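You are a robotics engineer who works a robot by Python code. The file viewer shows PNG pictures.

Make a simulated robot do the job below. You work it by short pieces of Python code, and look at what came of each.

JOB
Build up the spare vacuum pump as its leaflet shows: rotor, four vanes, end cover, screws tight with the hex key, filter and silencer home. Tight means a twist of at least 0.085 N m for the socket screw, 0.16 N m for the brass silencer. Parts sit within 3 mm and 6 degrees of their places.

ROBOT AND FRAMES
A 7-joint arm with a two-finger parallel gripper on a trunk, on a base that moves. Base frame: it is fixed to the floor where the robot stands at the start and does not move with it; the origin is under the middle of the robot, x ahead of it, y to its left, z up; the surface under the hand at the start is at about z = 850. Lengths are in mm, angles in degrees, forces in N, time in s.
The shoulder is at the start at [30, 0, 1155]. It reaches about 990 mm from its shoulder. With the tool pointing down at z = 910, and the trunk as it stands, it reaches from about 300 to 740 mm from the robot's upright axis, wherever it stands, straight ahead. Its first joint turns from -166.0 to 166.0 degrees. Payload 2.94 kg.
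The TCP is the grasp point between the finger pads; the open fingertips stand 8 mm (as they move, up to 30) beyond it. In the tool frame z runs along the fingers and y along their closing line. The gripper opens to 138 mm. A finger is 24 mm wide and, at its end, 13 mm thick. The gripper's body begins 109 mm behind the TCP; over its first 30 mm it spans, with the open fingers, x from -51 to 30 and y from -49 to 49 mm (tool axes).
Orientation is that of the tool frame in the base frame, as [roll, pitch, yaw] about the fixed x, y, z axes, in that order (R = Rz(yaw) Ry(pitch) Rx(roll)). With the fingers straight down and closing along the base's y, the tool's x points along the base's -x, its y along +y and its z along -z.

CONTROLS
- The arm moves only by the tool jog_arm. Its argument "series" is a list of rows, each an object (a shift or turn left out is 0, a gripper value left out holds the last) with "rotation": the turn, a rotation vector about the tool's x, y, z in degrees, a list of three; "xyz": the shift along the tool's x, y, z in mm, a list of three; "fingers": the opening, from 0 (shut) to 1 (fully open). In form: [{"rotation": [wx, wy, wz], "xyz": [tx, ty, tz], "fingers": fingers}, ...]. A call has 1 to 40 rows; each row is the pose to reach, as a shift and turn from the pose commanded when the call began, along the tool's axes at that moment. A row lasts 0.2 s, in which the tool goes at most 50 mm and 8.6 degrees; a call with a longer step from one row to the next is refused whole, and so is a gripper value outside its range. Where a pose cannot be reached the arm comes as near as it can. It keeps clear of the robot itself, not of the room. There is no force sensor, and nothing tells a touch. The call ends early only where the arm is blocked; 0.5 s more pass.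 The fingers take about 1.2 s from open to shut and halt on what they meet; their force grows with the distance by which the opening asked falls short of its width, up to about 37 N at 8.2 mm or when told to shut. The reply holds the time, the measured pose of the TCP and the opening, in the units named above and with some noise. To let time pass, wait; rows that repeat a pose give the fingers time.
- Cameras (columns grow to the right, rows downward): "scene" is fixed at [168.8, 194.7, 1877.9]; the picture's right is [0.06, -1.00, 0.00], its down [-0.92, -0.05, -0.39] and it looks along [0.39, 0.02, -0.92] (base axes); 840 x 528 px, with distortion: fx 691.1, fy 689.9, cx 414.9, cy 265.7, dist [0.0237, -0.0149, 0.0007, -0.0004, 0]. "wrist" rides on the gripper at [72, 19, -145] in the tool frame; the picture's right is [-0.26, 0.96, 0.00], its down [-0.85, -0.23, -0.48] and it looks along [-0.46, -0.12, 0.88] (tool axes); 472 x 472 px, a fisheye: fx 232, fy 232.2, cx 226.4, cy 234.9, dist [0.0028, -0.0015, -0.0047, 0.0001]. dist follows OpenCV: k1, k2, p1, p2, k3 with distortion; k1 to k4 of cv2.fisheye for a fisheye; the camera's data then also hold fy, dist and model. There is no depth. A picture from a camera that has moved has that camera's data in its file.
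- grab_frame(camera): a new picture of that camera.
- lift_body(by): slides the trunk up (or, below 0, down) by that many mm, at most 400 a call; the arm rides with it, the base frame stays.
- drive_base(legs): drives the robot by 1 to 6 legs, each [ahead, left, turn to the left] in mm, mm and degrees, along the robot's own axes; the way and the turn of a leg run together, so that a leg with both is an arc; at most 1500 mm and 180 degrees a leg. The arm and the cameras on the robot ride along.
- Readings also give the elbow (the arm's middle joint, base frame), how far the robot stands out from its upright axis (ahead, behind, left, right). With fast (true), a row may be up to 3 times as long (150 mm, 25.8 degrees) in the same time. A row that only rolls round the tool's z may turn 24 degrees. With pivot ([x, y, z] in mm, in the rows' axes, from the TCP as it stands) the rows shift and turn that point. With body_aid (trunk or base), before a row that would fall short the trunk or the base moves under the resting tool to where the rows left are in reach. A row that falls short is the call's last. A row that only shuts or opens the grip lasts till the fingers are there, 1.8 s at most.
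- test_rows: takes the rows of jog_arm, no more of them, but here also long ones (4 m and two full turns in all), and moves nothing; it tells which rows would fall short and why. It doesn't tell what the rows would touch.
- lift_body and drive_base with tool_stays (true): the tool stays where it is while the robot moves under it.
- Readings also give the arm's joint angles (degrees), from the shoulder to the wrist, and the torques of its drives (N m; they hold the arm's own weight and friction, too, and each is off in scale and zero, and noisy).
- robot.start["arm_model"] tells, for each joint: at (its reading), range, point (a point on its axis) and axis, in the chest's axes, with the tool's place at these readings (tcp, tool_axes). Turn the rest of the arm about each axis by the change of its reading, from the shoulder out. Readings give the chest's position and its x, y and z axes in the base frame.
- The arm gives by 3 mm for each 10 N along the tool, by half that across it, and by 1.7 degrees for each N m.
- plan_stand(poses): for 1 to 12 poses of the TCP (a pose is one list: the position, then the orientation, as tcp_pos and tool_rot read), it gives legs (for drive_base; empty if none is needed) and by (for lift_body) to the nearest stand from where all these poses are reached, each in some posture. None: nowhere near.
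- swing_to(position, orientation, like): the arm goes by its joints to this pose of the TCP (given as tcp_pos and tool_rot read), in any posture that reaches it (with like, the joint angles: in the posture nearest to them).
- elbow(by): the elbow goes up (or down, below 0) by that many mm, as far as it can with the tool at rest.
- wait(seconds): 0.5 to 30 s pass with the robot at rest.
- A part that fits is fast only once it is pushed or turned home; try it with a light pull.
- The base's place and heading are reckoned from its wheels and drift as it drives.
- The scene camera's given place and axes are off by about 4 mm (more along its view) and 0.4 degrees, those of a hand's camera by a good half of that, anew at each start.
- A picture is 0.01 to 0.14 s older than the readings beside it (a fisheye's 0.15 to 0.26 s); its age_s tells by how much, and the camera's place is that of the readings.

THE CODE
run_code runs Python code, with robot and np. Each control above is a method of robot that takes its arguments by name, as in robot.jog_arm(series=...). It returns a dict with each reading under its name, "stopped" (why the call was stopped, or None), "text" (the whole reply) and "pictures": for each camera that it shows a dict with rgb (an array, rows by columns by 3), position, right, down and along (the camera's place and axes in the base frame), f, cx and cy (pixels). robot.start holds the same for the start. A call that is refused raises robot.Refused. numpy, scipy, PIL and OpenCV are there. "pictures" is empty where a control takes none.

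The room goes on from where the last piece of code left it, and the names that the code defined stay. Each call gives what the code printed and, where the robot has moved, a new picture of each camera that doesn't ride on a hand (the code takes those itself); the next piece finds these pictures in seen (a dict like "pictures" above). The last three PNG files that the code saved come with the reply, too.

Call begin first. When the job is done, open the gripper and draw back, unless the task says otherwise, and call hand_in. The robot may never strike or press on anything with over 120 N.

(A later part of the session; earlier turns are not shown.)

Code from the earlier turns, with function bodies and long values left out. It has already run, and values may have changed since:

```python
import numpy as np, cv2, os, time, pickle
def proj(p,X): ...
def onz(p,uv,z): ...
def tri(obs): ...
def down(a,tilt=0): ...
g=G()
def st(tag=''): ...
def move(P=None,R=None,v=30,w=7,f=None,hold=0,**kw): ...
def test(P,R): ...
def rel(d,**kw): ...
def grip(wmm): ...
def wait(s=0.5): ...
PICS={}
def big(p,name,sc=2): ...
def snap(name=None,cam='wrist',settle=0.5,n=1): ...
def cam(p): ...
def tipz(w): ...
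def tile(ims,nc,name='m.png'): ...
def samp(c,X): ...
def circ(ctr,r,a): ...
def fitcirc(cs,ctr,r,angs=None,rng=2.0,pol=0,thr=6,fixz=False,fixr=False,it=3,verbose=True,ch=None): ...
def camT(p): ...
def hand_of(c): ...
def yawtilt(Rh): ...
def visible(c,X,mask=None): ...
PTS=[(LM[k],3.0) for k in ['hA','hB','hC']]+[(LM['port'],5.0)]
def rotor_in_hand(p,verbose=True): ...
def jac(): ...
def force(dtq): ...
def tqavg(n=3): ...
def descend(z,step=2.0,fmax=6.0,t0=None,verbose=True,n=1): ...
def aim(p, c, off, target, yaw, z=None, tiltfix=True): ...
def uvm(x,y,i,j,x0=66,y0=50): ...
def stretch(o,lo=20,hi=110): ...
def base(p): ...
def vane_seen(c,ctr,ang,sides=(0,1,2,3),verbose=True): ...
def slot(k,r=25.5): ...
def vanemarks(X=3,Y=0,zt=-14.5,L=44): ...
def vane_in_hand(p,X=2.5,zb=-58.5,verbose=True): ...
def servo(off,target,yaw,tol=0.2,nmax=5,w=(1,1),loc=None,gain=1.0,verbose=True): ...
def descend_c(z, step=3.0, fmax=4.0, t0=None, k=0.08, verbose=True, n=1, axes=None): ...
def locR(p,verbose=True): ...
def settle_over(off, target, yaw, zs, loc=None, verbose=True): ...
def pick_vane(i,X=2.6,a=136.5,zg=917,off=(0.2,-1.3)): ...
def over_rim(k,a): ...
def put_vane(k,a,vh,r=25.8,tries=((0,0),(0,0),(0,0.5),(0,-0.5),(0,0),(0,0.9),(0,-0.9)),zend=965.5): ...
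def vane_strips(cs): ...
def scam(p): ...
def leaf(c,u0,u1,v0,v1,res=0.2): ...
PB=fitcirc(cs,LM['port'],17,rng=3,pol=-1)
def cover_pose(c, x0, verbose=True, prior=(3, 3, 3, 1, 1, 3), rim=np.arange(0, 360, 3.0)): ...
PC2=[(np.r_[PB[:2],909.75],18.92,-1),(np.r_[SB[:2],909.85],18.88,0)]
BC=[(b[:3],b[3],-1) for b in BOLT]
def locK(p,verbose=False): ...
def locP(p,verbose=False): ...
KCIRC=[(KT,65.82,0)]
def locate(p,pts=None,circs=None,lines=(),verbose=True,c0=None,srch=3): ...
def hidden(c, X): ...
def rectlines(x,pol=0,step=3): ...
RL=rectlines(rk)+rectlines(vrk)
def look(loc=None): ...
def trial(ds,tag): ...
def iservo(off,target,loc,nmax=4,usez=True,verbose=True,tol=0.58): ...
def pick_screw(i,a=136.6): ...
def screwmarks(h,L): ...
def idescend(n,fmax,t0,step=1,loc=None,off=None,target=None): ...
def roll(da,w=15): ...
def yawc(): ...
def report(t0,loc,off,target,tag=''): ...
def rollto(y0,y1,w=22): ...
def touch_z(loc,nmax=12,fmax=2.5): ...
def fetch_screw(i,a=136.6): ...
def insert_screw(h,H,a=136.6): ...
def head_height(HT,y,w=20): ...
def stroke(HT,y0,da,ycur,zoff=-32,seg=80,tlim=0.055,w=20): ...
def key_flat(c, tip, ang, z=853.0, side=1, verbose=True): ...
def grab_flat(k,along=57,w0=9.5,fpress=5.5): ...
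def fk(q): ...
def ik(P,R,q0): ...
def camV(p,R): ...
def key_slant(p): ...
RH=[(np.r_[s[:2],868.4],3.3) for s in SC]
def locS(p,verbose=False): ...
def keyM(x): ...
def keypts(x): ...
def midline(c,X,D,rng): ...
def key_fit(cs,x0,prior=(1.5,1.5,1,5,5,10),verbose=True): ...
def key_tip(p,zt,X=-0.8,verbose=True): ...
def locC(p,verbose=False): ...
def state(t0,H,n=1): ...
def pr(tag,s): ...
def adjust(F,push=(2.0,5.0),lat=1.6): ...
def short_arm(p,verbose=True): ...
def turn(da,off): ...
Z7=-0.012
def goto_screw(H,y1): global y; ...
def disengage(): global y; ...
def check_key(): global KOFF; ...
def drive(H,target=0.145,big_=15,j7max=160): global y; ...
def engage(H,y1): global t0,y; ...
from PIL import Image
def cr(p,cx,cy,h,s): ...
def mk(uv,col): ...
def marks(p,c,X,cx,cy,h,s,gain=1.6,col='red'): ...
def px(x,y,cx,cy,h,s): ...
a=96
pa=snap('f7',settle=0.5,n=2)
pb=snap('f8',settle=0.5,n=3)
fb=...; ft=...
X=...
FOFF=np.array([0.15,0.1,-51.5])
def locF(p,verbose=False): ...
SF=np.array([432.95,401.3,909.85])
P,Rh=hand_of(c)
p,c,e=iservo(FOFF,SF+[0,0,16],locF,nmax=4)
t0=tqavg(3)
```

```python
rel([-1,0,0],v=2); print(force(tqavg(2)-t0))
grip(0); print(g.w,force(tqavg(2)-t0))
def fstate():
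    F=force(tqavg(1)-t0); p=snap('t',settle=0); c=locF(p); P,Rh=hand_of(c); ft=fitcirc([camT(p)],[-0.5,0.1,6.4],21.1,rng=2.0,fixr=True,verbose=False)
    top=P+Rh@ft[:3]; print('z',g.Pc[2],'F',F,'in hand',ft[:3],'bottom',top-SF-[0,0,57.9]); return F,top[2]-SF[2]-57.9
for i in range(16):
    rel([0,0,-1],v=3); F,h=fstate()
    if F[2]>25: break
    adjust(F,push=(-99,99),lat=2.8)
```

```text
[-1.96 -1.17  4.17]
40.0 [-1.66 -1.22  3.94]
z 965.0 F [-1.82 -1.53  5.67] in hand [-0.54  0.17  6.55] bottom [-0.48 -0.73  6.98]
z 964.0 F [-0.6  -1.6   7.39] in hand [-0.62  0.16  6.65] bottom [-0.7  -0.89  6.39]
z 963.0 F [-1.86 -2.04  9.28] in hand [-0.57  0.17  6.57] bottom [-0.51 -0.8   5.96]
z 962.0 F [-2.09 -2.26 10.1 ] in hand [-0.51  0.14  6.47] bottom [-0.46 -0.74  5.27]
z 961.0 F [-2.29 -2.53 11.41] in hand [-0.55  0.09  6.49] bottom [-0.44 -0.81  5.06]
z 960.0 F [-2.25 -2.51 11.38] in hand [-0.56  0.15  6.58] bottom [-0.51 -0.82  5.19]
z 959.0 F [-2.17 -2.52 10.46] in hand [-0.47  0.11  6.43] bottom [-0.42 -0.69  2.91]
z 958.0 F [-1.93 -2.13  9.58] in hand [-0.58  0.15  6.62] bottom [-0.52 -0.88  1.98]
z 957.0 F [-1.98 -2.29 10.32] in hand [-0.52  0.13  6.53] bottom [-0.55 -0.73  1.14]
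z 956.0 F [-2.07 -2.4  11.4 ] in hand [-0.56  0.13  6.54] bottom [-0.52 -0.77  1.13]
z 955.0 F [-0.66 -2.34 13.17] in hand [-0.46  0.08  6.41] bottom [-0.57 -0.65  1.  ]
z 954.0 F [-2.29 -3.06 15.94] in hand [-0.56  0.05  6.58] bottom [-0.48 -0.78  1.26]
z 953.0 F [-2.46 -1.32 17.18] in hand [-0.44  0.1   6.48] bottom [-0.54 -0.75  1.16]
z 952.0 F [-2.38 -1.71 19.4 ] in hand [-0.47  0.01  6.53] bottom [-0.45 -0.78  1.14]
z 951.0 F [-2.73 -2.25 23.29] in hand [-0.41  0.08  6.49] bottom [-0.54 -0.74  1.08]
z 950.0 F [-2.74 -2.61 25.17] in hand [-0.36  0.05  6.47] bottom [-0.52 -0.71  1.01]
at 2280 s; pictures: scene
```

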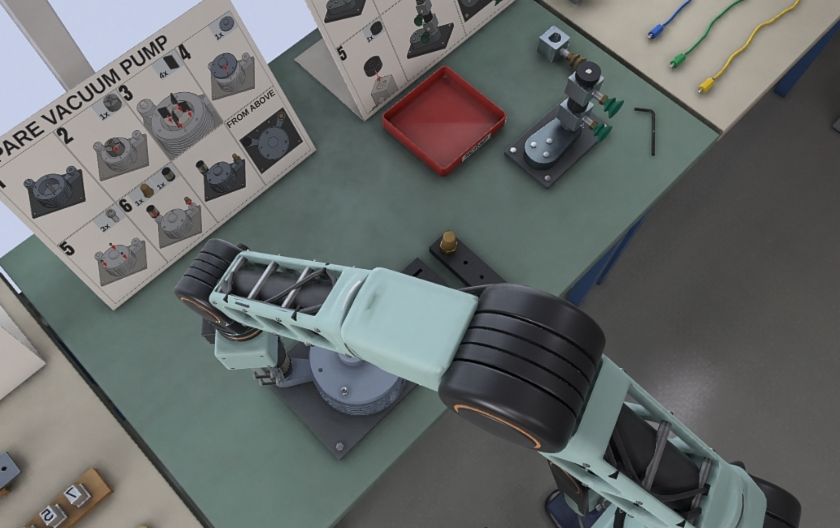

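```python
for i in range(3):
    rel([0,0,-2],v=3); F,h=fstate()
    if F[2]>38: break
wait(1); fstate()
move([g.Pc[0],g.Pc[1],958],v=3); F,h=fstate()
for i in range(10):
    rel([0,0,1],v=3); F,h=fstate()
    if F[2]<-4: break
```

```text
z 948.0 F [-2.86 -2.94 27.09] in hand [-0.35  0.12  6.52] bottom [-0.62 -0.74  1.06]
z 946.0 F [-3.06 -3.61 30.93] in hand [-0.24  0.05  6.36] bottom [-0.58 -0.66  0.93]
z 944.0 F [-3.39 -4.1  35.08] in hand [-0.2   0.03  6.31] bottom [-0.51 -0.66  0.89]
z 944.0 F [-3.35 -4.29 34.96] in hand [-0.09 -0.02  6.13] bottom [-0.48 -0.57  0.7 ]
z 958.0 F [-1.31  0.75  6.96] in hand [-0.14 -0.03  6.19] bottom [-0.43 -0.52  0.79]
z 959.0 F [-0.94  1.17  5.08] in hand [-0.21  0.    6.31] bottom [-0.49 -0.58  0.89]
z 960.0 F [-0.93  1.48  3.67] in hand [-0.24 -0.02  6.32] bottom [-0.44 -0.53  0.79]
z 961.0 F [-0.25  3.13  2.52] in hand [-0.23  0.03  6.34] bottom [-0.51 -0.51  0.82]
z 962.0 F [-0.12  3.56  0.74] in hand [-0.31  0.04  6.45] bottom [-0.51 -0.61  0.97]
z 963.0 F [-1.41  3.6  -1.43] in hand [-0.24 -0.04  6.32] bottom [-0.43 -0.53  0.85]
z 964.0 F [-1.52  3.88 -3.13] in hand [-0.32  0.09  6.45] bottom [-0.5  -0.62  1.07]
z 965.0 F [ 0.12  4.51 -5.77] in hand [-0.32  0.04  6.47] bottom [-0.44 -0.59  1.12]
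at 2292 s; pictures: scene
```

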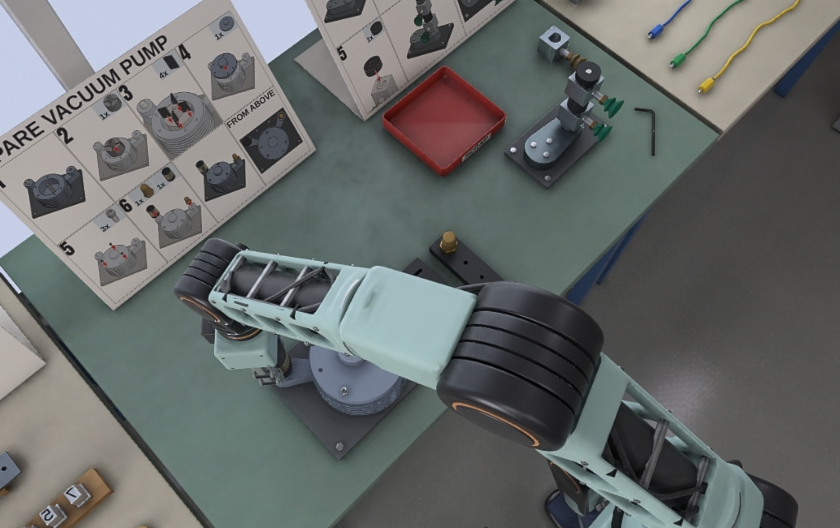

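```python
move([g.Pc[0],g.Pc[1],952],v=3); F,h=fstate()
move([g.Pc[0],g.Pc[1]+1,961],v=3); F,h=fstate()
grip(46); grip(70); wait(0.5)
rel([0,0,70],v=15)
# side view: camera on the far side of heading 0, looking toward -x
print(test([520,440,1000],down(200,30)))
move([520,430,1020],down(150),v=25); st()
p=snap('f10',settle=0.5,n=3); big(p,'full.png')
```

```text
z 952.0 F [-2.27 -1.25 20.02] in hand [-0.34  0.06  6.48] bottom [-0.55 -0.69  1.02]
z 961.0 F [-1.1  -0.11  3.49] in hand [-0.49 -0.01  6.68] bottom [-0.39 -0.69  1.21]
every row is in reach
 t 2302.9 P [ 523.4  429.2 1018.6] rpy [179.9, 0.1, -29.7] w 70.3 e [ 3.4 -0.8 -1.4] [-0.04  0.14  0.3 ] q [ -8.9  44.9   7.7  66.8  -5.7  68.7 -86.6] tq [ -0.42 -21.71   0.36  -7.7   -0.1    0.05  -0.01] cz 1155.7
at 2304 s; pictures: scene, full.png
```

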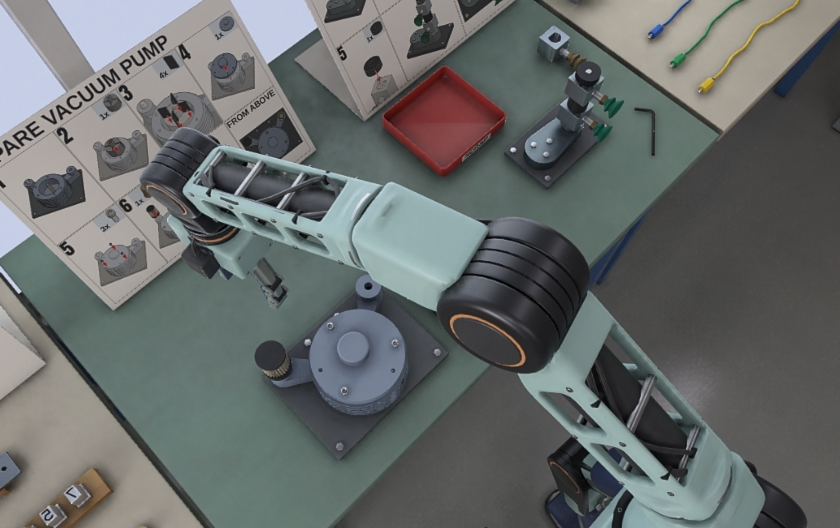

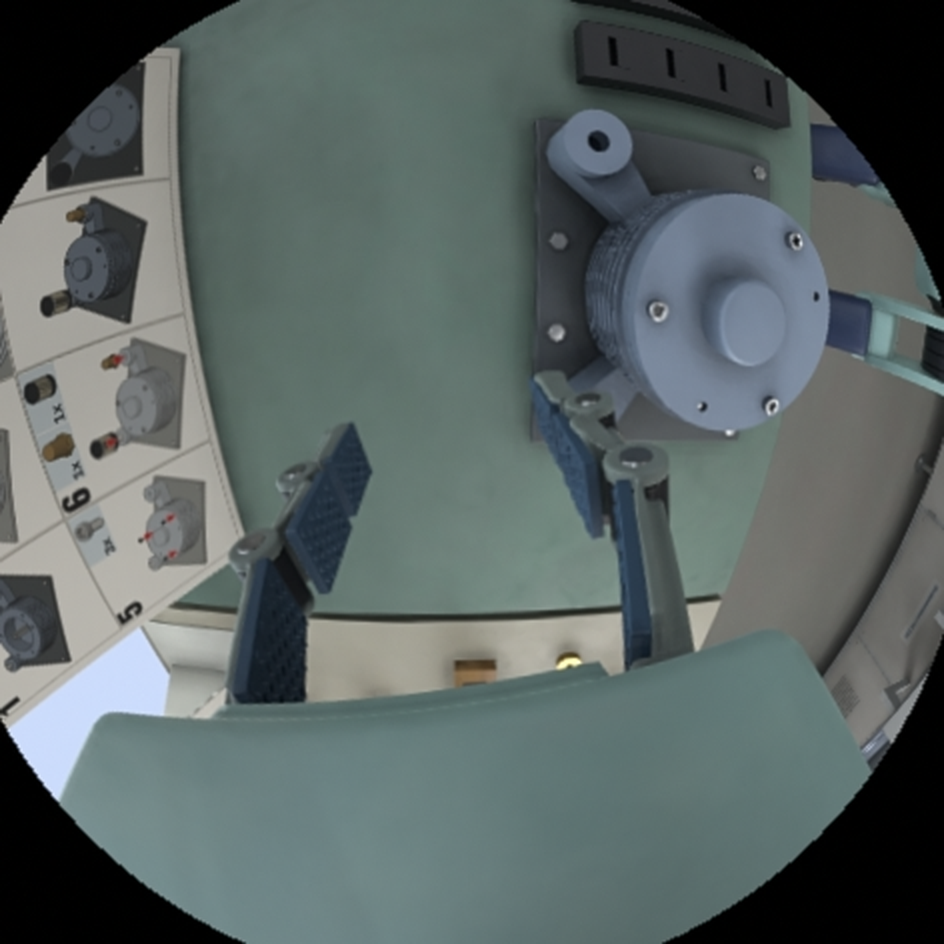

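```python
SV=[]
grip(60)
for i,(P_,a) in enumerate([((640,185,1000),140),((650,150,965),140),((625,140,965),47),((625,190,965),-40)]):
    move(P_,down(a),v=25); p=snap('s%d'%i,settle=0.5,n=3); c=locS(p,True); SV.append((p,c))
ims=[]
for p,c in SV:
    uv=np.ravel(proj(c,[647.6,161,885])).round().astype(int); ims.append(marks(p,c,[[647.6,161,906],[647.6,161,868.4]],uv[0],uv[1],32,12,gain=1.4))
tile(ims,2); st()
```

```text
locate: holes 4 edge 145 res 0.72 dy [-0.67  0.87 -1.29 -0.03  0.08  0.15] P-Pc [ 0.31  0.75 -1.95] yaw,tilt 140.38985652926013 [-0.02  0.03]
locate: holes 3 edge 141 res 0.55 dy [-1.85  1.56  0.17  0.05  0.04  0.03] P-Pc [ 1.1   2.08 -1.25] yaw,tilt 140.3433032947045 [-0.07 -0.03]
locate: holes 4 edge 173 res 0.51 dy [-0.76  0.29 -0.41  0.06  0.01  0.02] P-Pc [ 2.32  0.92 -1.15] yaw,tilt 47.11589597158641 [0.13 0.16]
locate: holes 2 edge 144 res 0.58 dy [-0.57  0.72  1.05 -0.03  0.03  0.14] P-Pc [ 2.22  0.71 -0.1 ] yaw,tilt -39.823259228294766 [-0.1   0.03]
 t 2322.8 P [627.8 190.  964.5] rpy [179.9, 0.1, 140.0] w 60.3 e [ 2.8  0.  -0.5] [ 0.01 -0.14  0.  ] q [-17.9  38.1 -39.7  99.5  29.4  53.2  53.2] tq [ -0.14 -16.75  -4.16  -6.24   0.02   0.02  -0.02] cz 1154.9
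at 2323 s; pictures: scene, m.png
```

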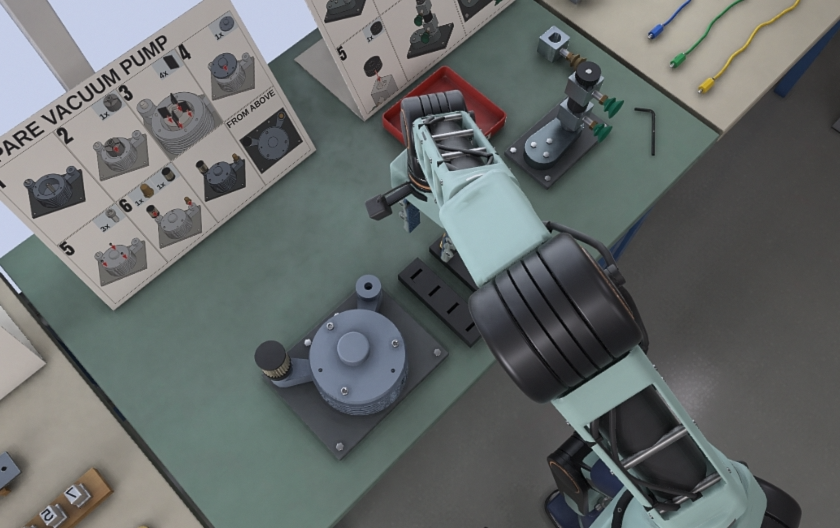

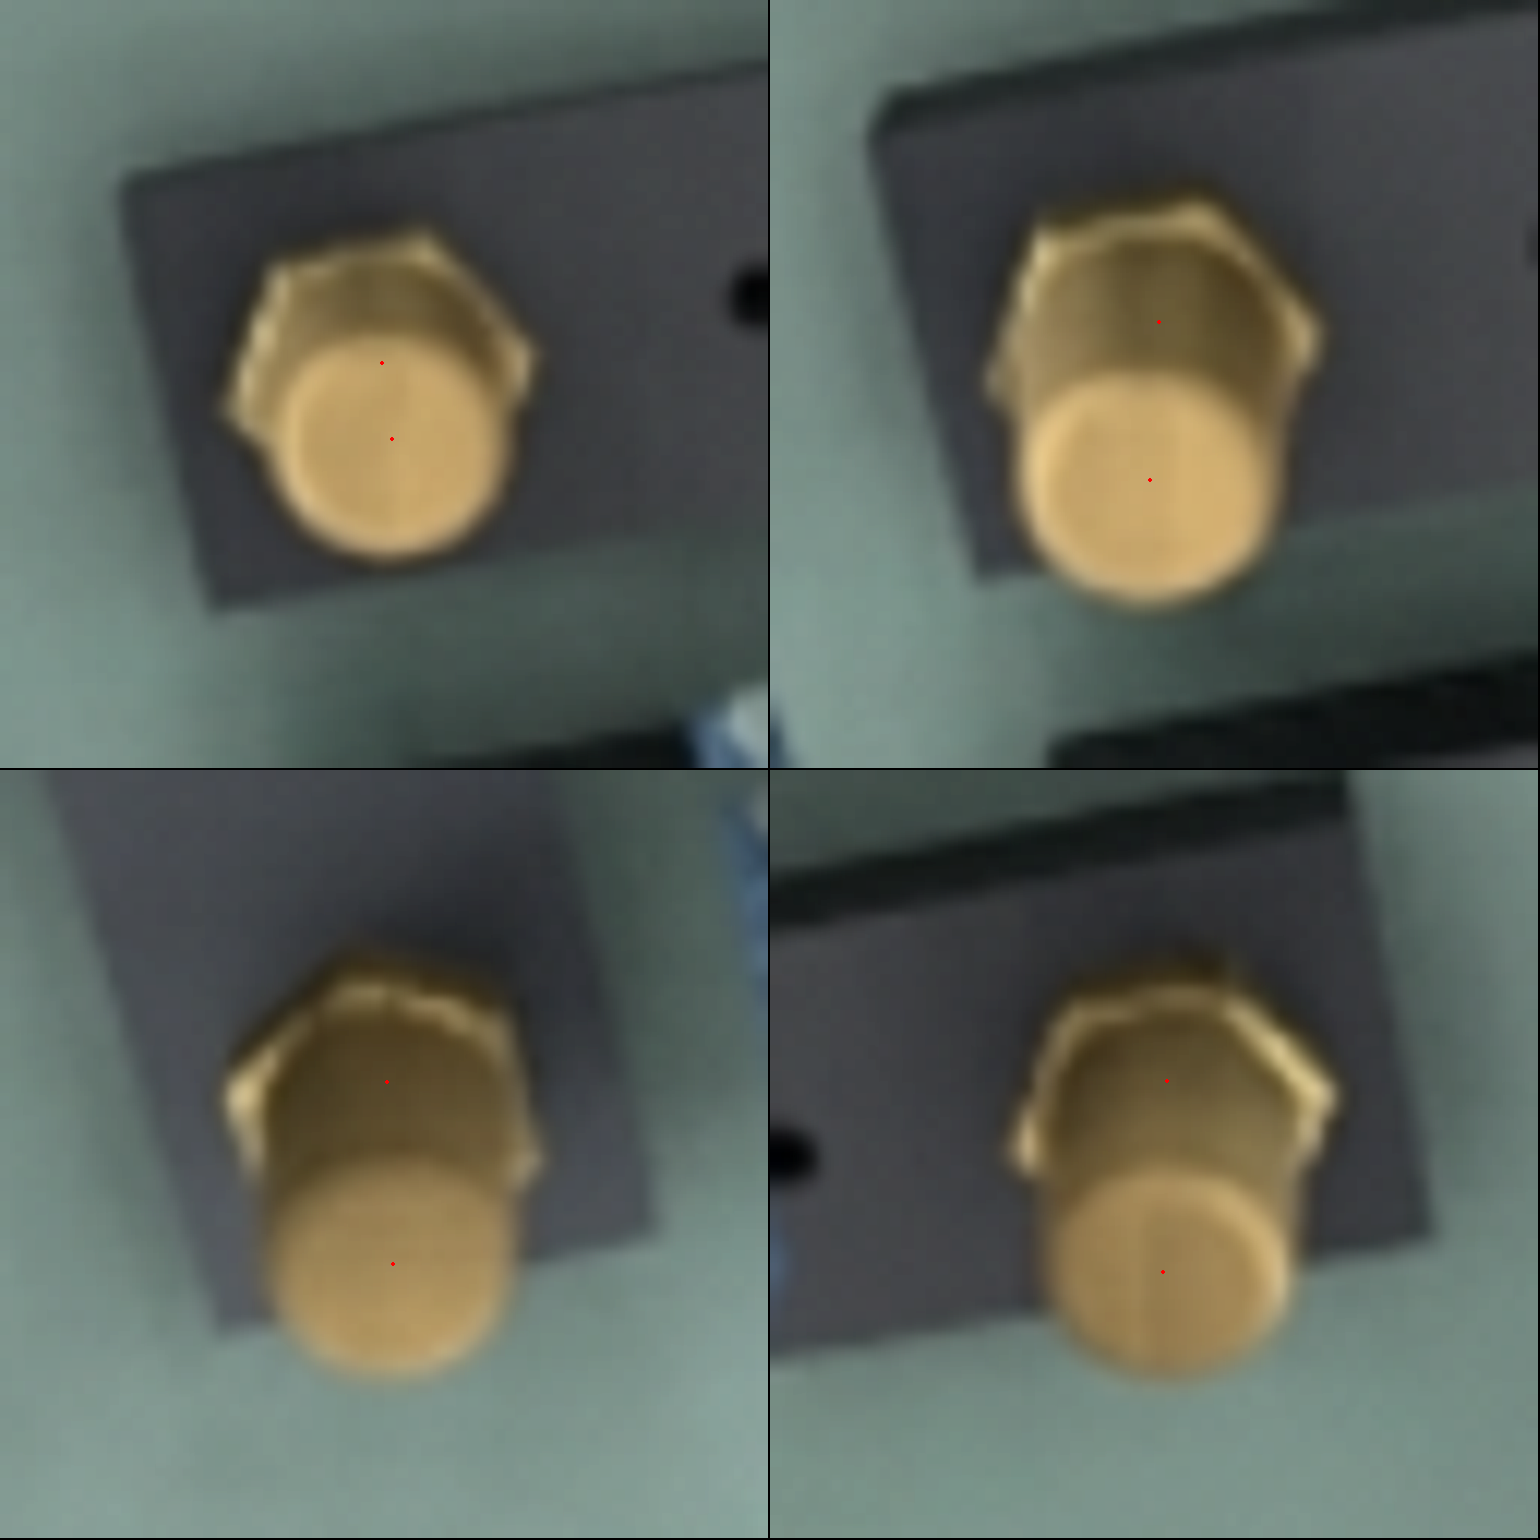

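```python
cs=[c for p,c in SV]
ctr=[np.ravel(proj(c,[647.6,161,885])).round().astype(int) for c in cs]
def P4(i,x,y): 
    ox=(i%2)*770; oy=(i//2)*770
    return (cs[i],px(x-ox,y-oy,ctr[i][0],ctr[i][1],32,12))
top=tri([P4(0,390,445),P4(1,1146,487),P4(2,390,1270),P4(3,1168,1273)]); print(top)
TS=fitcirc(cs,top[0],9,rng=1.5); print(TS)
# corner toward +47 deg heading (left in views 0,1 ; right in view 3)
print(tri([P4(0,225,408),P4(1,988,380),P4(3,1335,1095)]))
print(tri([P4(0,535,358),P4(1,1322,335),P4(3,1012,1150),P4(2,370,985)]))
print(tri([P4(0,425,235),P4(1,1205,203),P4(2,228,1095)]))
print(onz(cs[2],P4(2,365,940)[1],868.4))
print(tri([P4(0,275,268),P4(1,1040,232)]))
```

```text
(array([647.73, 161.3 , 906.68]), [[-0.1, -0.2], [0.0, -0.1], [0.5, 0.1], [-0.2, 0.1]])
circle [647.67 161.19 907.17   9.66] n 360 med 0.245
[647.67 161.19 907.17   9.66]
(array([658.34, 171.76, 877.01]), [[-0.0, -0.2], [-0.3, 0.2], [-0.3, -0.1]])
(array([637.39, 151.37, 878.71]), [[-0.1, 0.4], [-0.2, 0.4], [0.0, -0.1], [-1.0, -0.3]])
(array([652.57, 147.33, 878.57]), [[0.2, 0.0], [-0.3, 0.0], [-0.0, -0.1]])
[636.99 151.88 868.4 ]
(array([661.79, 158.56, 874.05]), [[0.1, 0.0], [-0.1, -0.0]])
at 2323 s; pictures: none, as the robot has not moved
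```

```python
SIL=np.array([647.67,161.2,868.4]); a=166.6
move([645,160,965],down(46.6),v=25); grip(40); move([645,160,965],down(a),v=25,w=8); st()
p,c,e=iservo([0,0,-30],SIL+[0,0,60],locS,nmax=3)
ts=fitcirc([c],TS[:3],9.66,rng=2.0,fixr=True,fixz=True)
assert np.hypot(*(ts[:2]-SIL[:2]))<1.5
t0=tqavg(2); rel([0,0,-45],v=10)
p,c,e=iservo([0,0,-30],SIL+[0,0,15],locS,nmax=3); print(force(tqavg(1)-t0))
ts=fitcirc([camT(p)],[0,0,-6.3],9.66,rng=2.0,fixr=True)
Image.fromarray(np.clip(cr(p,225,215,65,7)*1.4,0,255).astype(np.uint8)).save('c.png')
```

```text
t 2330.9 P [647.8 160.4 964.2] rpy [179.8, -0.1, -13.2] w 40.8 e [ 2.8  0.4 -0.8] [-0.22 -0.05  0.2 ] q [  22.4   32.2    9.1   99.4   -6.6   48.9 -129.9] tq [  0.13 -17.39   0.98  -6.85  -0.07   0.09  -0.02] cz 1154.8 
  servo e [-0.73 -0.52  6.03] yaw 166.69 tilt [0.11 0.22]
  servo e [-0.18  0.43  0.07] yaw 166.66 tilt [0.05 0.18]
circle [648.13 161.51 907.17   9.66] n 90 med 0.103
  servo e [-0.14 -0.25  1.19] yaw 166.64 tilt [0.08 0.19]
  servo e [ 0.39  0.75 -0.21] yaw 166.70 tilt [0.07 0.19]
  servo e [ 0.36 -0.29 -0.3 ] yaw 166.70 tilt [0.07 0.22]
Traceback (most recent call last):
  File "code143", line 7, in <module>
    p,c,e=iservo([0,0,-30],SIL+[0,0,15],locS,nmax=3); print(force(tqavg(1)-t0))
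                                                            ~~~~~^^^^^^^^^^^^^
ValueError: operands could not be broadcast together with shapes (7,3) (4,1)
at 2339 s; pictures: scene
```

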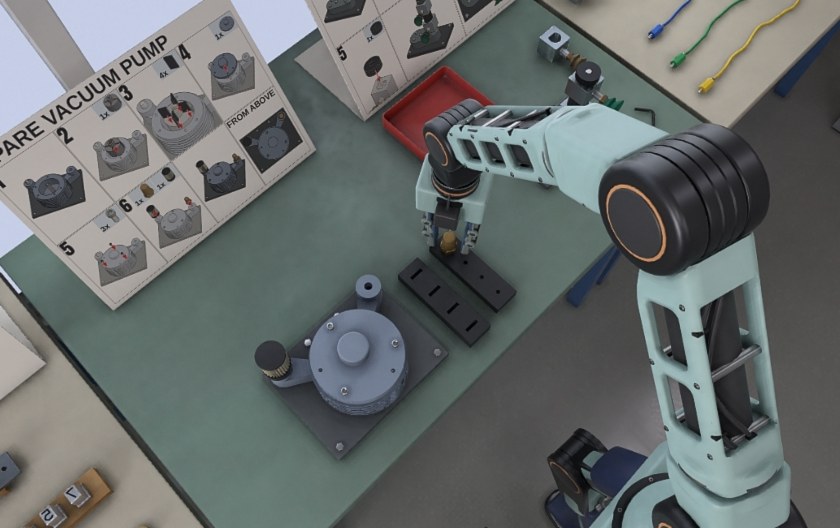

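```python
import dis,linecache
SILTOP=TS.copy()
dis.dis(force)
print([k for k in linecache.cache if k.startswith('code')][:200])
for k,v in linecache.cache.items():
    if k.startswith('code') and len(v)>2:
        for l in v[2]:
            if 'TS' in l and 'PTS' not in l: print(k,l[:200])
T=np.array([tqavg(1) for i in range(16)]); print(T.std(0))
```

```text
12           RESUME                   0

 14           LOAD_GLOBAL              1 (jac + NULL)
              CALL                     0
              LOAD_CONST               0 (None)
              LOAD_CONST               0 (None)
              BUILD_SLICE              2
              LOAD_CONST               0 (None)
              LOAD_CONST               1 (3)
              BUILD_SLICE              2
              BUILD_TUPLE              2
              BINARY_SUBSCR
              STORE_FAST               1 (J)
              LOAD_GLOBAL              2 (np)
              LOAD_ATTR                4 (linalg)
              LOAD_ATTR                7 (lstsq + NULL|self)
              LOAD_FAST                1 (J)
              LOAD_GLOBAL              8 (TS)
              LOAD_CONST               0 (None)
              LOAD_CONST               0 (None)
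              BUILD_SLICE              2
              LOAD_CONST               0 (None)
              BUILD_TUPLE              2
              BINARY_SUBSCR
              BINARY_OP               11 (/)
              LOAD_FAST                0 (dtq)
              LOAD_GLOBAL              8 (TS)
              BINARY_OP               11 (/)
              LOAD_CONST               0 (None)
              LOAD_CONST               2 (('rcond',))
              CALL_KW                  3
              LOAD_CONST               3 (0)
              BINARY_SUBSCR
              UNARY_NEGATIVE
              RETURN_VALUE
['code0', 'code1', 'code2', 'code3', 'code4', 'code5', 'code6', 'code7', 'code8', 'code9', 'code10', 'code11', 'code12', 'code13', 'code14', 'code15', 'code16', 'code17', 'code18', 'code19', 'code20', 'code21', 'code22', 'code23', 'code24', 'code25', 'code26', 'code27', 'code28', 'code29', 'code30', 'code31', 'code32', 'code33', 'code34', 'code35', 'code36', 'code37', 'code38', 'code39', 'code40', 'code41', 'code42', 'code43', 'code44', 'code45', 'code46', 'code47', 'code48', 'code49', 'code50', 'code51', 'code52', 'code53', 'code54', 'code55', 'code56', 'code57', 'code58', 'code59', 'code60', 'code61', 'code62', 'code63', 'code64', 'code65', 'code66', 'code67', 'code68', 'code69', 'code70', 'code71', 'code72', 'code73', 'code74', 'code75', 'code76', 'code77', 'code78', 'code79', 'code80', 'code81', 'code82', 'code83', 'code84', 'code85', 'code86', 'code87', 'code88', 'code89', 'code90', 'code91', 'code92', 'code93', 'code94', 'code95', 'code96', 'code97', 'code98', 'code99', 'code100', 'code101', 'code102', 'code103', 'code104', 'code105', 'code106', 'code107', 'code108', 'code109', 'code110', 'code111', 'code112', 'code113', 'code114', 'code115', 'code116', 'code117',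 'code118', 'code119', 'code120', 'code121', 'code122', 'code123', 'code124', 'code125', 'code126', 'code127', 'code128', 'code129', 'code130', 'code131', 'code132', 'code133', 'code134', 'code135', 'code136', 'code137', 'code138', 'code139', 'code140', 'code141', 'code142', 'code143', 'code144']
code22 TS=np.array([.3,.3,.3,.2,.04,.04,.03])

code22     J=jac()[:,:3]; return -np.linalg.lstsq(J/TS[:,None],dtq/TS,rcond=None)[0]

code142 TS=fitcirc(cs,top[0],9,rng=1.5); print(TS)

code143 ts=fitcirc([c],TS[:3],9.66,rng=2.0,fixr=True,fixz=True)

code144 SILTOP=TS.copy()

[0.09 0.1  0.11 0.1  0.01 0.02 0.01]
at 2347 s; pictures: scene
```

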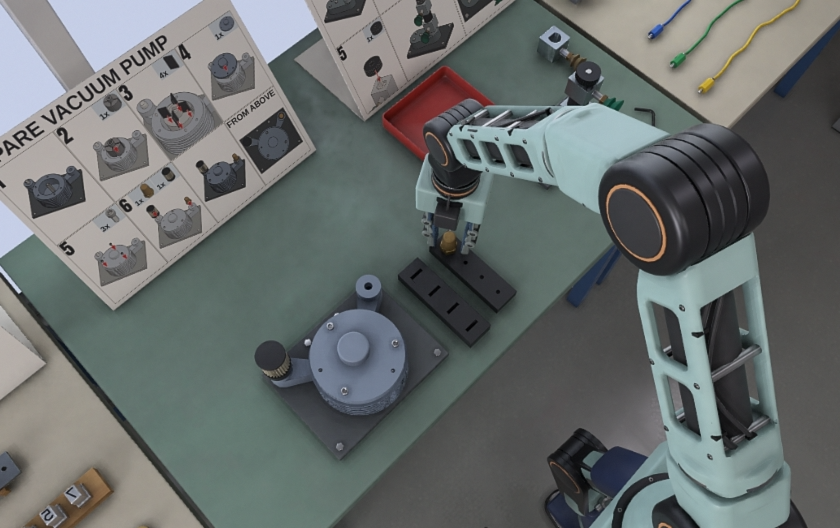

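```python
TS=np.array([.3,.3,.3,.2,.04,.04,.03])
print(force(tqavg(1)-t0)); grip(34)
t0=tqavg(2); rel([0,0,-8],v=4); print(force(tqavg(1)-t0))
hit=idescend(8,2.0,t0,loc=locS,off=[0,0,-30],target=SIL)
p=snap('s5',settle=0.5,n=2)
ts=fitcirc([camT(p)],[0,0,8],9.66,rng=2.0,fixr=True)
Image.fromarray(np.clip(cr(p,225,215,65,7)*1.4,0,255).astype(np.uint8)).save('c.png')
```

```text
[ 0.01  0.13 -0.14]
[ 0.16  0.05 -0.55]
  z 904.0 F [ 0.09  0.09 -0.35] [ 0.38 -0.19  5.11]
  z 903.0 F [ 0.02  0.09 -0.24] [ 0.35 -0.31  4.07]
  z 902.0 F [ 0.03  0.02 -0.23] [0.93 0.01 3.86]
  z 901.0 F [ 0.01  0.01 -0.59] [ 0.42 -1.29  2.24]
  z 900.0 F [-0.    0.13 -0.19] [ 0.27 -1.25  0.98]
  z 899.0 F [-0.12  0.19 -0.1 ] [ 0.38 -1.25  1.15]
  z 898.0 F [-0.41 -0.03  2.95] [ 0.14 -1.29  0.3 ]
circle [-0.26 -1.48  8.66  9.66] n 90 med 0.1
at 2358 s; pictures: scene, c.png
```

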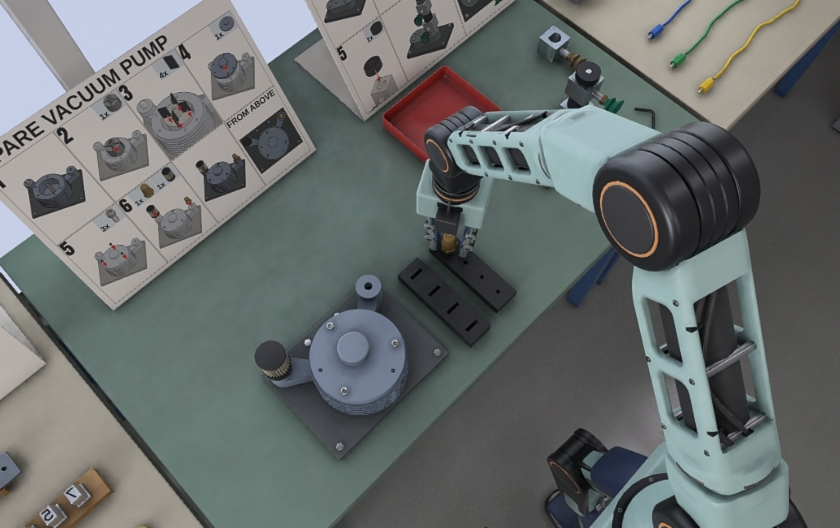

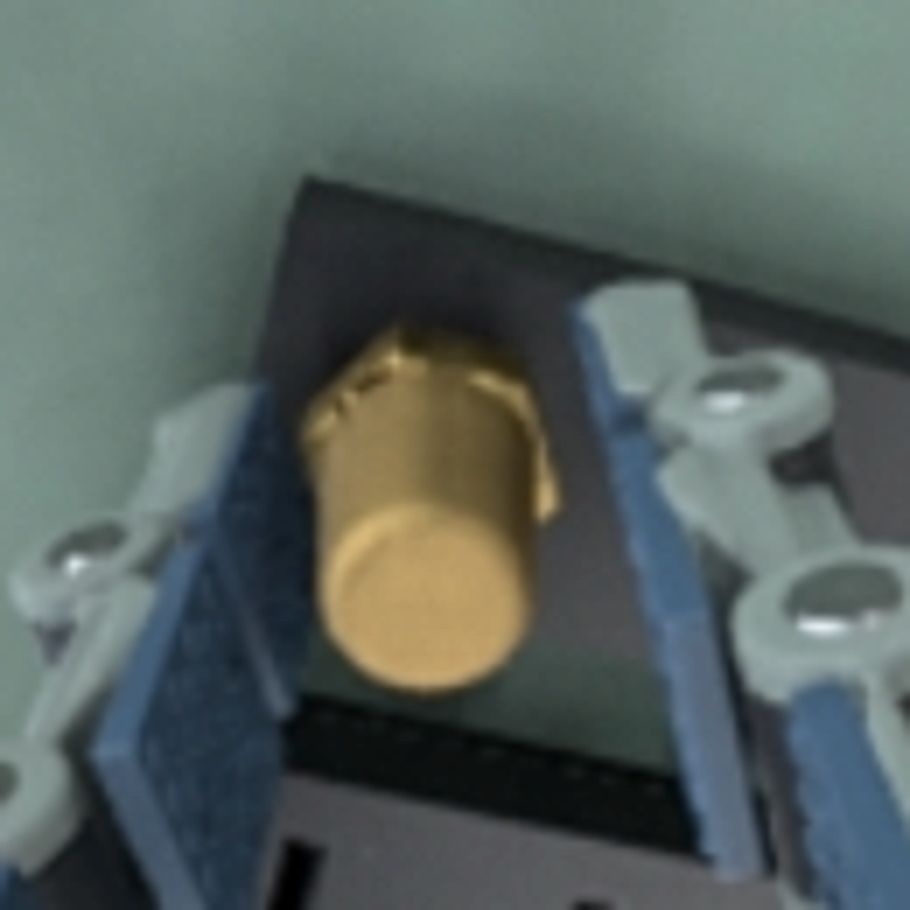

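```python
rel([0,0,3],v=3); rel([0,1,0],v=3)
p=snap('s6',settle=0.5,n=1); ts=fitcirc([camT(p)],[0,0,6.5],9.66,rng=2.0,fixr=True)
if ts[1]<-0.9: rel([0,1,0],v=3)
t0=tqavg(2); grip(28); grip(0); print(g.w,force(tqavg(1)-t0))
p=snap('s7',settle=0.5,n=2); ts=fitcirc([camT(p)],[0,0,6.5],9.66,rng=2.0,fixr=True); c=locS(p); P,Rh=hand_of(c); print('hex bottom in hand',Rh.T@(SIL-P))
for i in range(8):
    rel([0,0,3],v=4); F=force(tqavg(1)-t0); print(g.Pc[2],F,g.w)
    if abs(F[2])>6: break
p2=snap('s8',settle=0.5,n=3); ts=fitcirc([camT(p2)],[0,0,6.5],9.66,rng=2.0,fixr=True)
Image.fromarray(np.clip(np.hstack([cr(p,225,215,60,7),cr(p2,225,215,60,7)])*1.4,0,255).astype(np.uint8)).save('c.png')
```

```text
circle [ 0.36 -1.31  6.21  9.66] n 90 med 0.101
28.7 [ 0.16 -0.11 -0.24]
circle [-0.16 -0.14  6.23  9.66] n 90 med 0.125
hex bottom in hand [  0.24   0.79 -32.51]
904.0 [-0.04 -0.01 -0.32] 28.7
907.0 [-0.02 -0.12 -0.48] 28.7
910.0 [-0.01 -0.09 -0.79] 28.7
913.0 [-0.03  0.   -0.57] 28.7
916.0 [-0.04  0.01 -0.45] 28.7
919.0 [-0.15 -0.1  -0.46] 28.7
922.0 [-0.22 -0.1  -0.36] 28.7
925.0 [-0.11 -0.01 -0.69] 28.7
circle [-0.51  0.06  7.11  9.66] n 90 med 0.102
at 2374 s; pictures: scene, c.png
```

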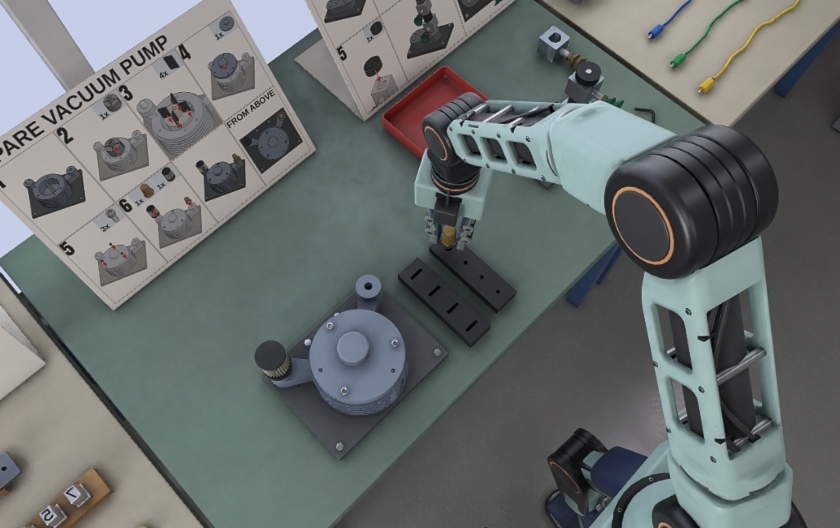

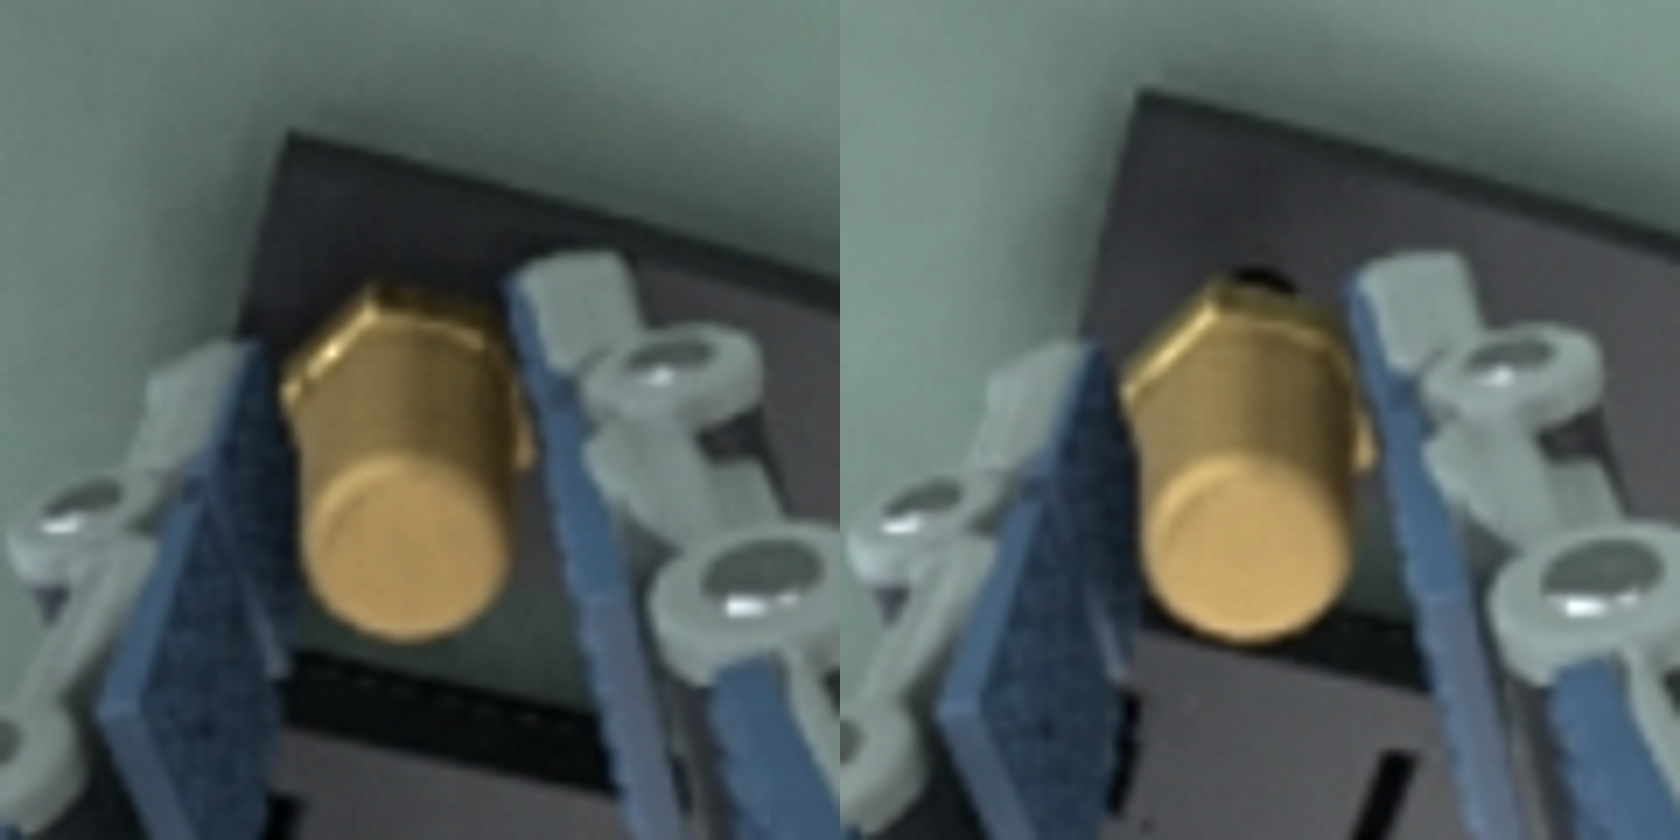

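```python
rel([-12,-13,0],v=8); rel([0,0,-4],v=4)
zt=touch_z(locS,nmax=18,fmax=1.8); print(zt,868.4-zt,g.Pc)
rel([0,0,10],v=6)
p2=snap('s9',settle=0.5,n=3); ts=fitcirc([camT(p2)],[0,0,6.5],9.66,rng=2.0,fixr=True)
```

```text
touch [636.16 148.87 908.83] [-0.18  0.14  2.22]
908.8284892340507 -40.428489234050744 [634. 148. 909.]
circle [-0.14 -0.15  6.43  9.66] n 90 med 0.147
at 2392 s; pictures: scene
```

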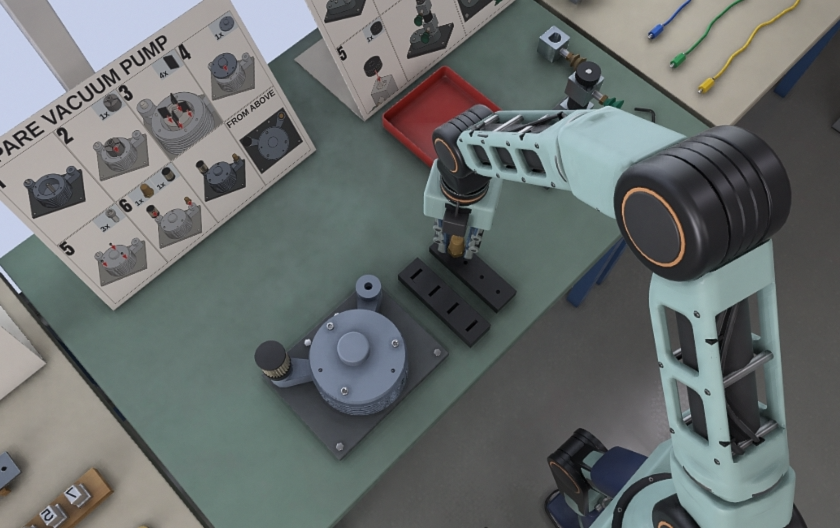

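```python
SOFF=np.array([0.0,0.0,-40.4]); y=196.6
rel([0,0,70],v=20)
print(test([580,270,990],down(y)))
move([548,277,990],down(y),v=20,w=6); st()
def locB(p,verbose=False): return locate(p,pts=RH,circs=KCIRC+BC,lines=RL,verbose=verbose)
p=snap('b0',settle=0.5,n=3)
for loc in (locB,locC):
    c=loc(p,True); print(fitcirc([c],PB,18.9,fixz=True,rng=1.5,fixr=True),fitcirc([c],PB,6,fixz=True,rng=1.5))
big(p,'full.png')
```

```text
every row is in reach
 t 2396.5 P [551.5 276.6 989.7] rpy [-180.0, 0.2, 16.7] w 28.7 e [ 3.5 -0.4 -0.3] [-0.06  0.19  0.1 ] q [  10.9   30.9   16.9   97.8  -10.6   53.  -139.4] tq [  0.38 -17.5    1.38  -7.1    0.09  -0.07  -0.03] cz 1154.4 
locate: holes 3 edge 219 res 0.37 dy [-0.83  0.18  0.02 -0.14  0.1  -0.06] P-Pc [ 2.62 -0.32 -0.41] yaw,tilt -163.45992260749708 [0.35 0.08]
circle [560.04 281.   909.71  18.93  18.9 ] n 90 med 0.152
circle [560.02 280.99 909.71  18.99   6.  ] n 90 med 0.148
[560.04 281.   909.71  18.93  18.9 ] [560.02 280.99 909.71  18.99   6.  ]
locate: holes 1 edge 79 res 0.66 dy [-0.63 -0.52  1.08  0.12  0.12  0.28] P-Pc [ 2.81 -1.    0.65] yaw,tilt -163.12078698614792 [ 0.37 -0.17]
circle [559.91 280.76 909.71  18.93  18.9 ] n 90 med 0.205
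circle [559.86 280.76 909.71  19.09   6.  ] n 90 med 0.153
[559.91 280.76 909.71  18.93  18.9 ] [559.86 280.76 909.71  19.09   6.  ]
at 2398 s; pictures: scene, full.png
```

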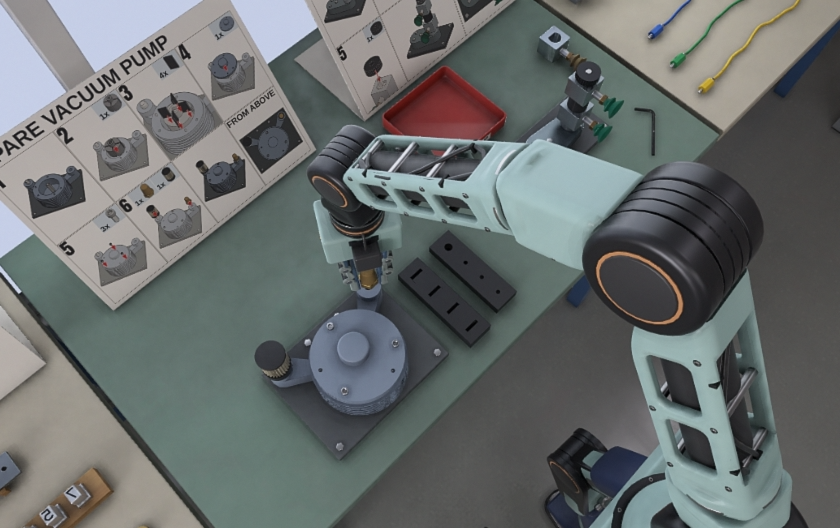

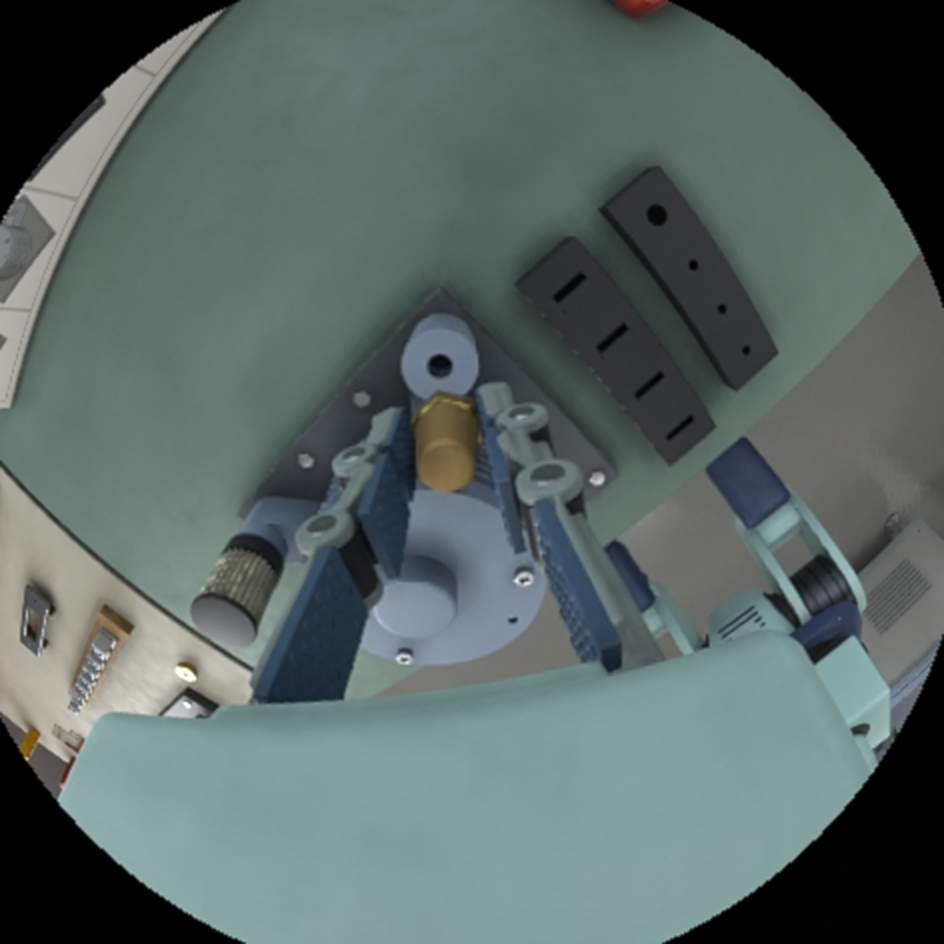

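```python
PT=np.array([560.1,280.9,909.75])
move([557,281,975],down(y),v=10); move([557,281,957],down(y),v=6)
p,c,e=iservo(SOFF,PT+[0,0,4],locB,nmax=4); t0=tqavg(4); print('T7',t0[6])
hit=idescend(12,3,t0,loc=locB,off=SOFF,target=PT)
p=snap('b1',settle=0.5,n=2); Image.fromarray(np.clip(cr(p,225,205,65,7)*1.3,0,255).astype(np.uint8)).save('c.png')
```

```text
servo e [-0.88 -0.23  2.58] yaw -163.43 tilt [0.34 0.06]
  servo e [ 0.27 -0.04  0.  ] yaw -163.43 tilt [ 0.4 -0. ]
T7 -0.0025
  z 953.0 F [-0.01  0.02 -0.14] [ 0.02 -0.21  2.06]
  z 952.0 F [0.26 0.15 0.06] [-0.2   0.01  1.53]
  z 951.0 F [ 0.19 -0.3   0.08] [-0.1   0.15  0.74]
  z 950.0 F [-0.34 -1.36 -0.09] [-0.22 -0.41 -0.78]
  z 949.0 F [-0.06 -0.59  3.33] [-0.11 -0.25 -0.65]
at 2410 s; pictures: scene, c.png
```

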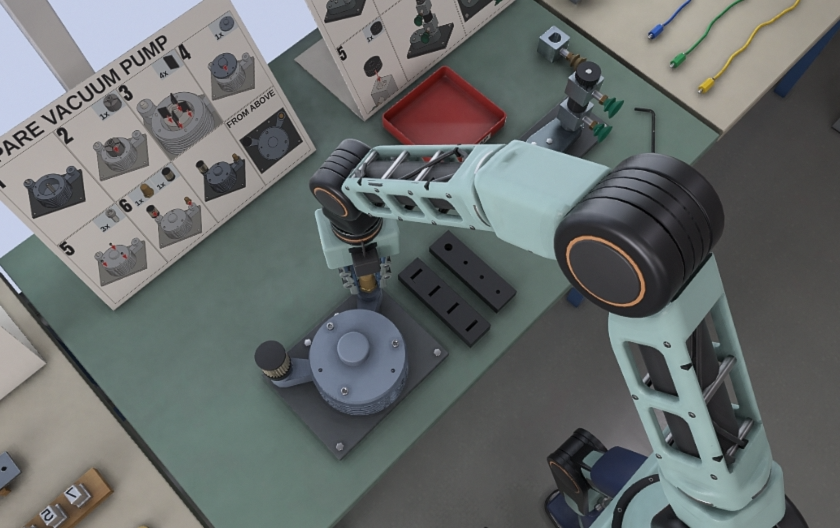

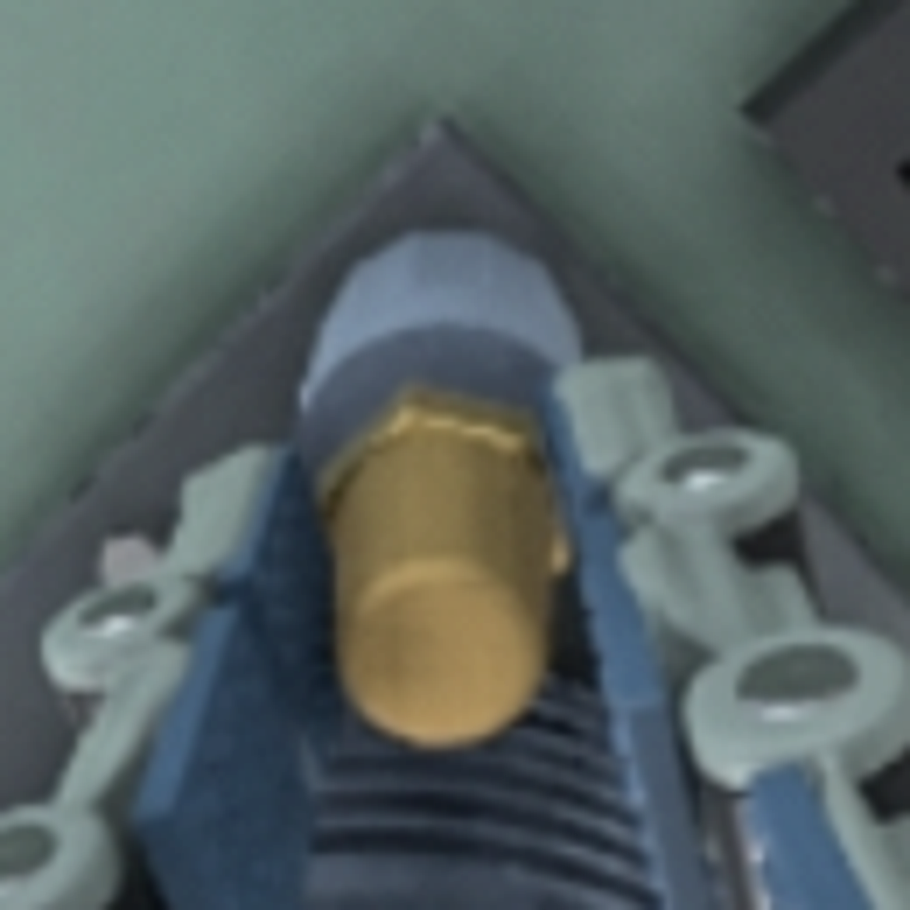

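```python
def sstate(n=2,tag=''):
    tq=tqavg(n); F=force(tq-t0); p=snap('t',settle=0); c=locB(p); P,Rh=hand_of(c); e=P+Rh@SOFF-PT
    try: ts=fitcirc([camT(p)],[-0.15,-0.1,6.4],9.66,rng=1.5,fixr=True,verbose=False)[:3]
    except Exception: ts=np.zeros(3)
    print(tag,'y %.0f j7 %.0f T %.3f'%(y,g.q[6],tq[6]-Z7),'F',F,'e',e,'top',ts,'w',g.w,'z',g.Pc[2]); return tq[6]-Z7,F,e
for i in range(10):
    roll(-30,w=10); y-=30; T,F,e=sstate()
    if abs(T)>0.08: break
    adjust(F,push=(2.5,6.0),lat=2.0)
```

```text
y 167 j7 -113 T 0.022 F [-0.35  0.31  3.36] e [-0.04 -0.01 -0.66] top [ 0.41 -0.22  5.51] w 28.7 z 949.0
 y 137 j7 -87 T 0.032 F [0.1  0.31 3.36] e [-0.05 -0.04 -0.82] top [ 0.4  -0.    5.64] w 28.7 z 949.0
 y 107 j7 -62 T -0.013 F [-0.19  0.33  0.67] e [ 0.03 -0.1  -0.9 ] top [ 1.77 -0.94  2.83] w 28.7 z 949.0
 y 77 j7 -36 T 0.032 F [-2.43  0.27  3.81] e [-0.09 -0.15 -1.04] top [-0.19  0.26  6.1 ] w 28.7 z 948.0
 y 47 j7 -10 T 0.027 F [-0.34  0.78  3.44] e [-0.16 -0.13 -0.91] top [-2.03  0.62  9.26] w 28.7 z 948.0
 y 17 j7 16 T 0.022 F [1.78 1.31 3.58] e [-0.21  0.   -0.95] top [-1.28  0.41  8.07] w 28.7 z 948.0
 y -13 j7 41 T 0.012 F [2.63 1.85 1.07] e [-0.2   0.3  -0.99] top [-0.72  0.03  6.89] w 28.7 z 948.0
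 y -43 j7 67 T 0.022 F [-0.93  2.82  3.22] e [-0.17  0.31 -1.  ] top [-0.86  0.15  7.07] w 28.7 z 947.0
 y -73 j7 94 T 0.027 F [-0.32 -0.53  2.11] e [ 0.28  0.48 -1.02] top [-0.21 -0.14  5.68] w 28.7 z 947.0
 y -103 j7 120 T -0.013 F [-0.06 -0.78  3.73] e [ 0.14  0.03 -1.72] top [-1.52  0.46  8.62] w 28.7 z 946.0
at 2437 s; pictures: scene
```

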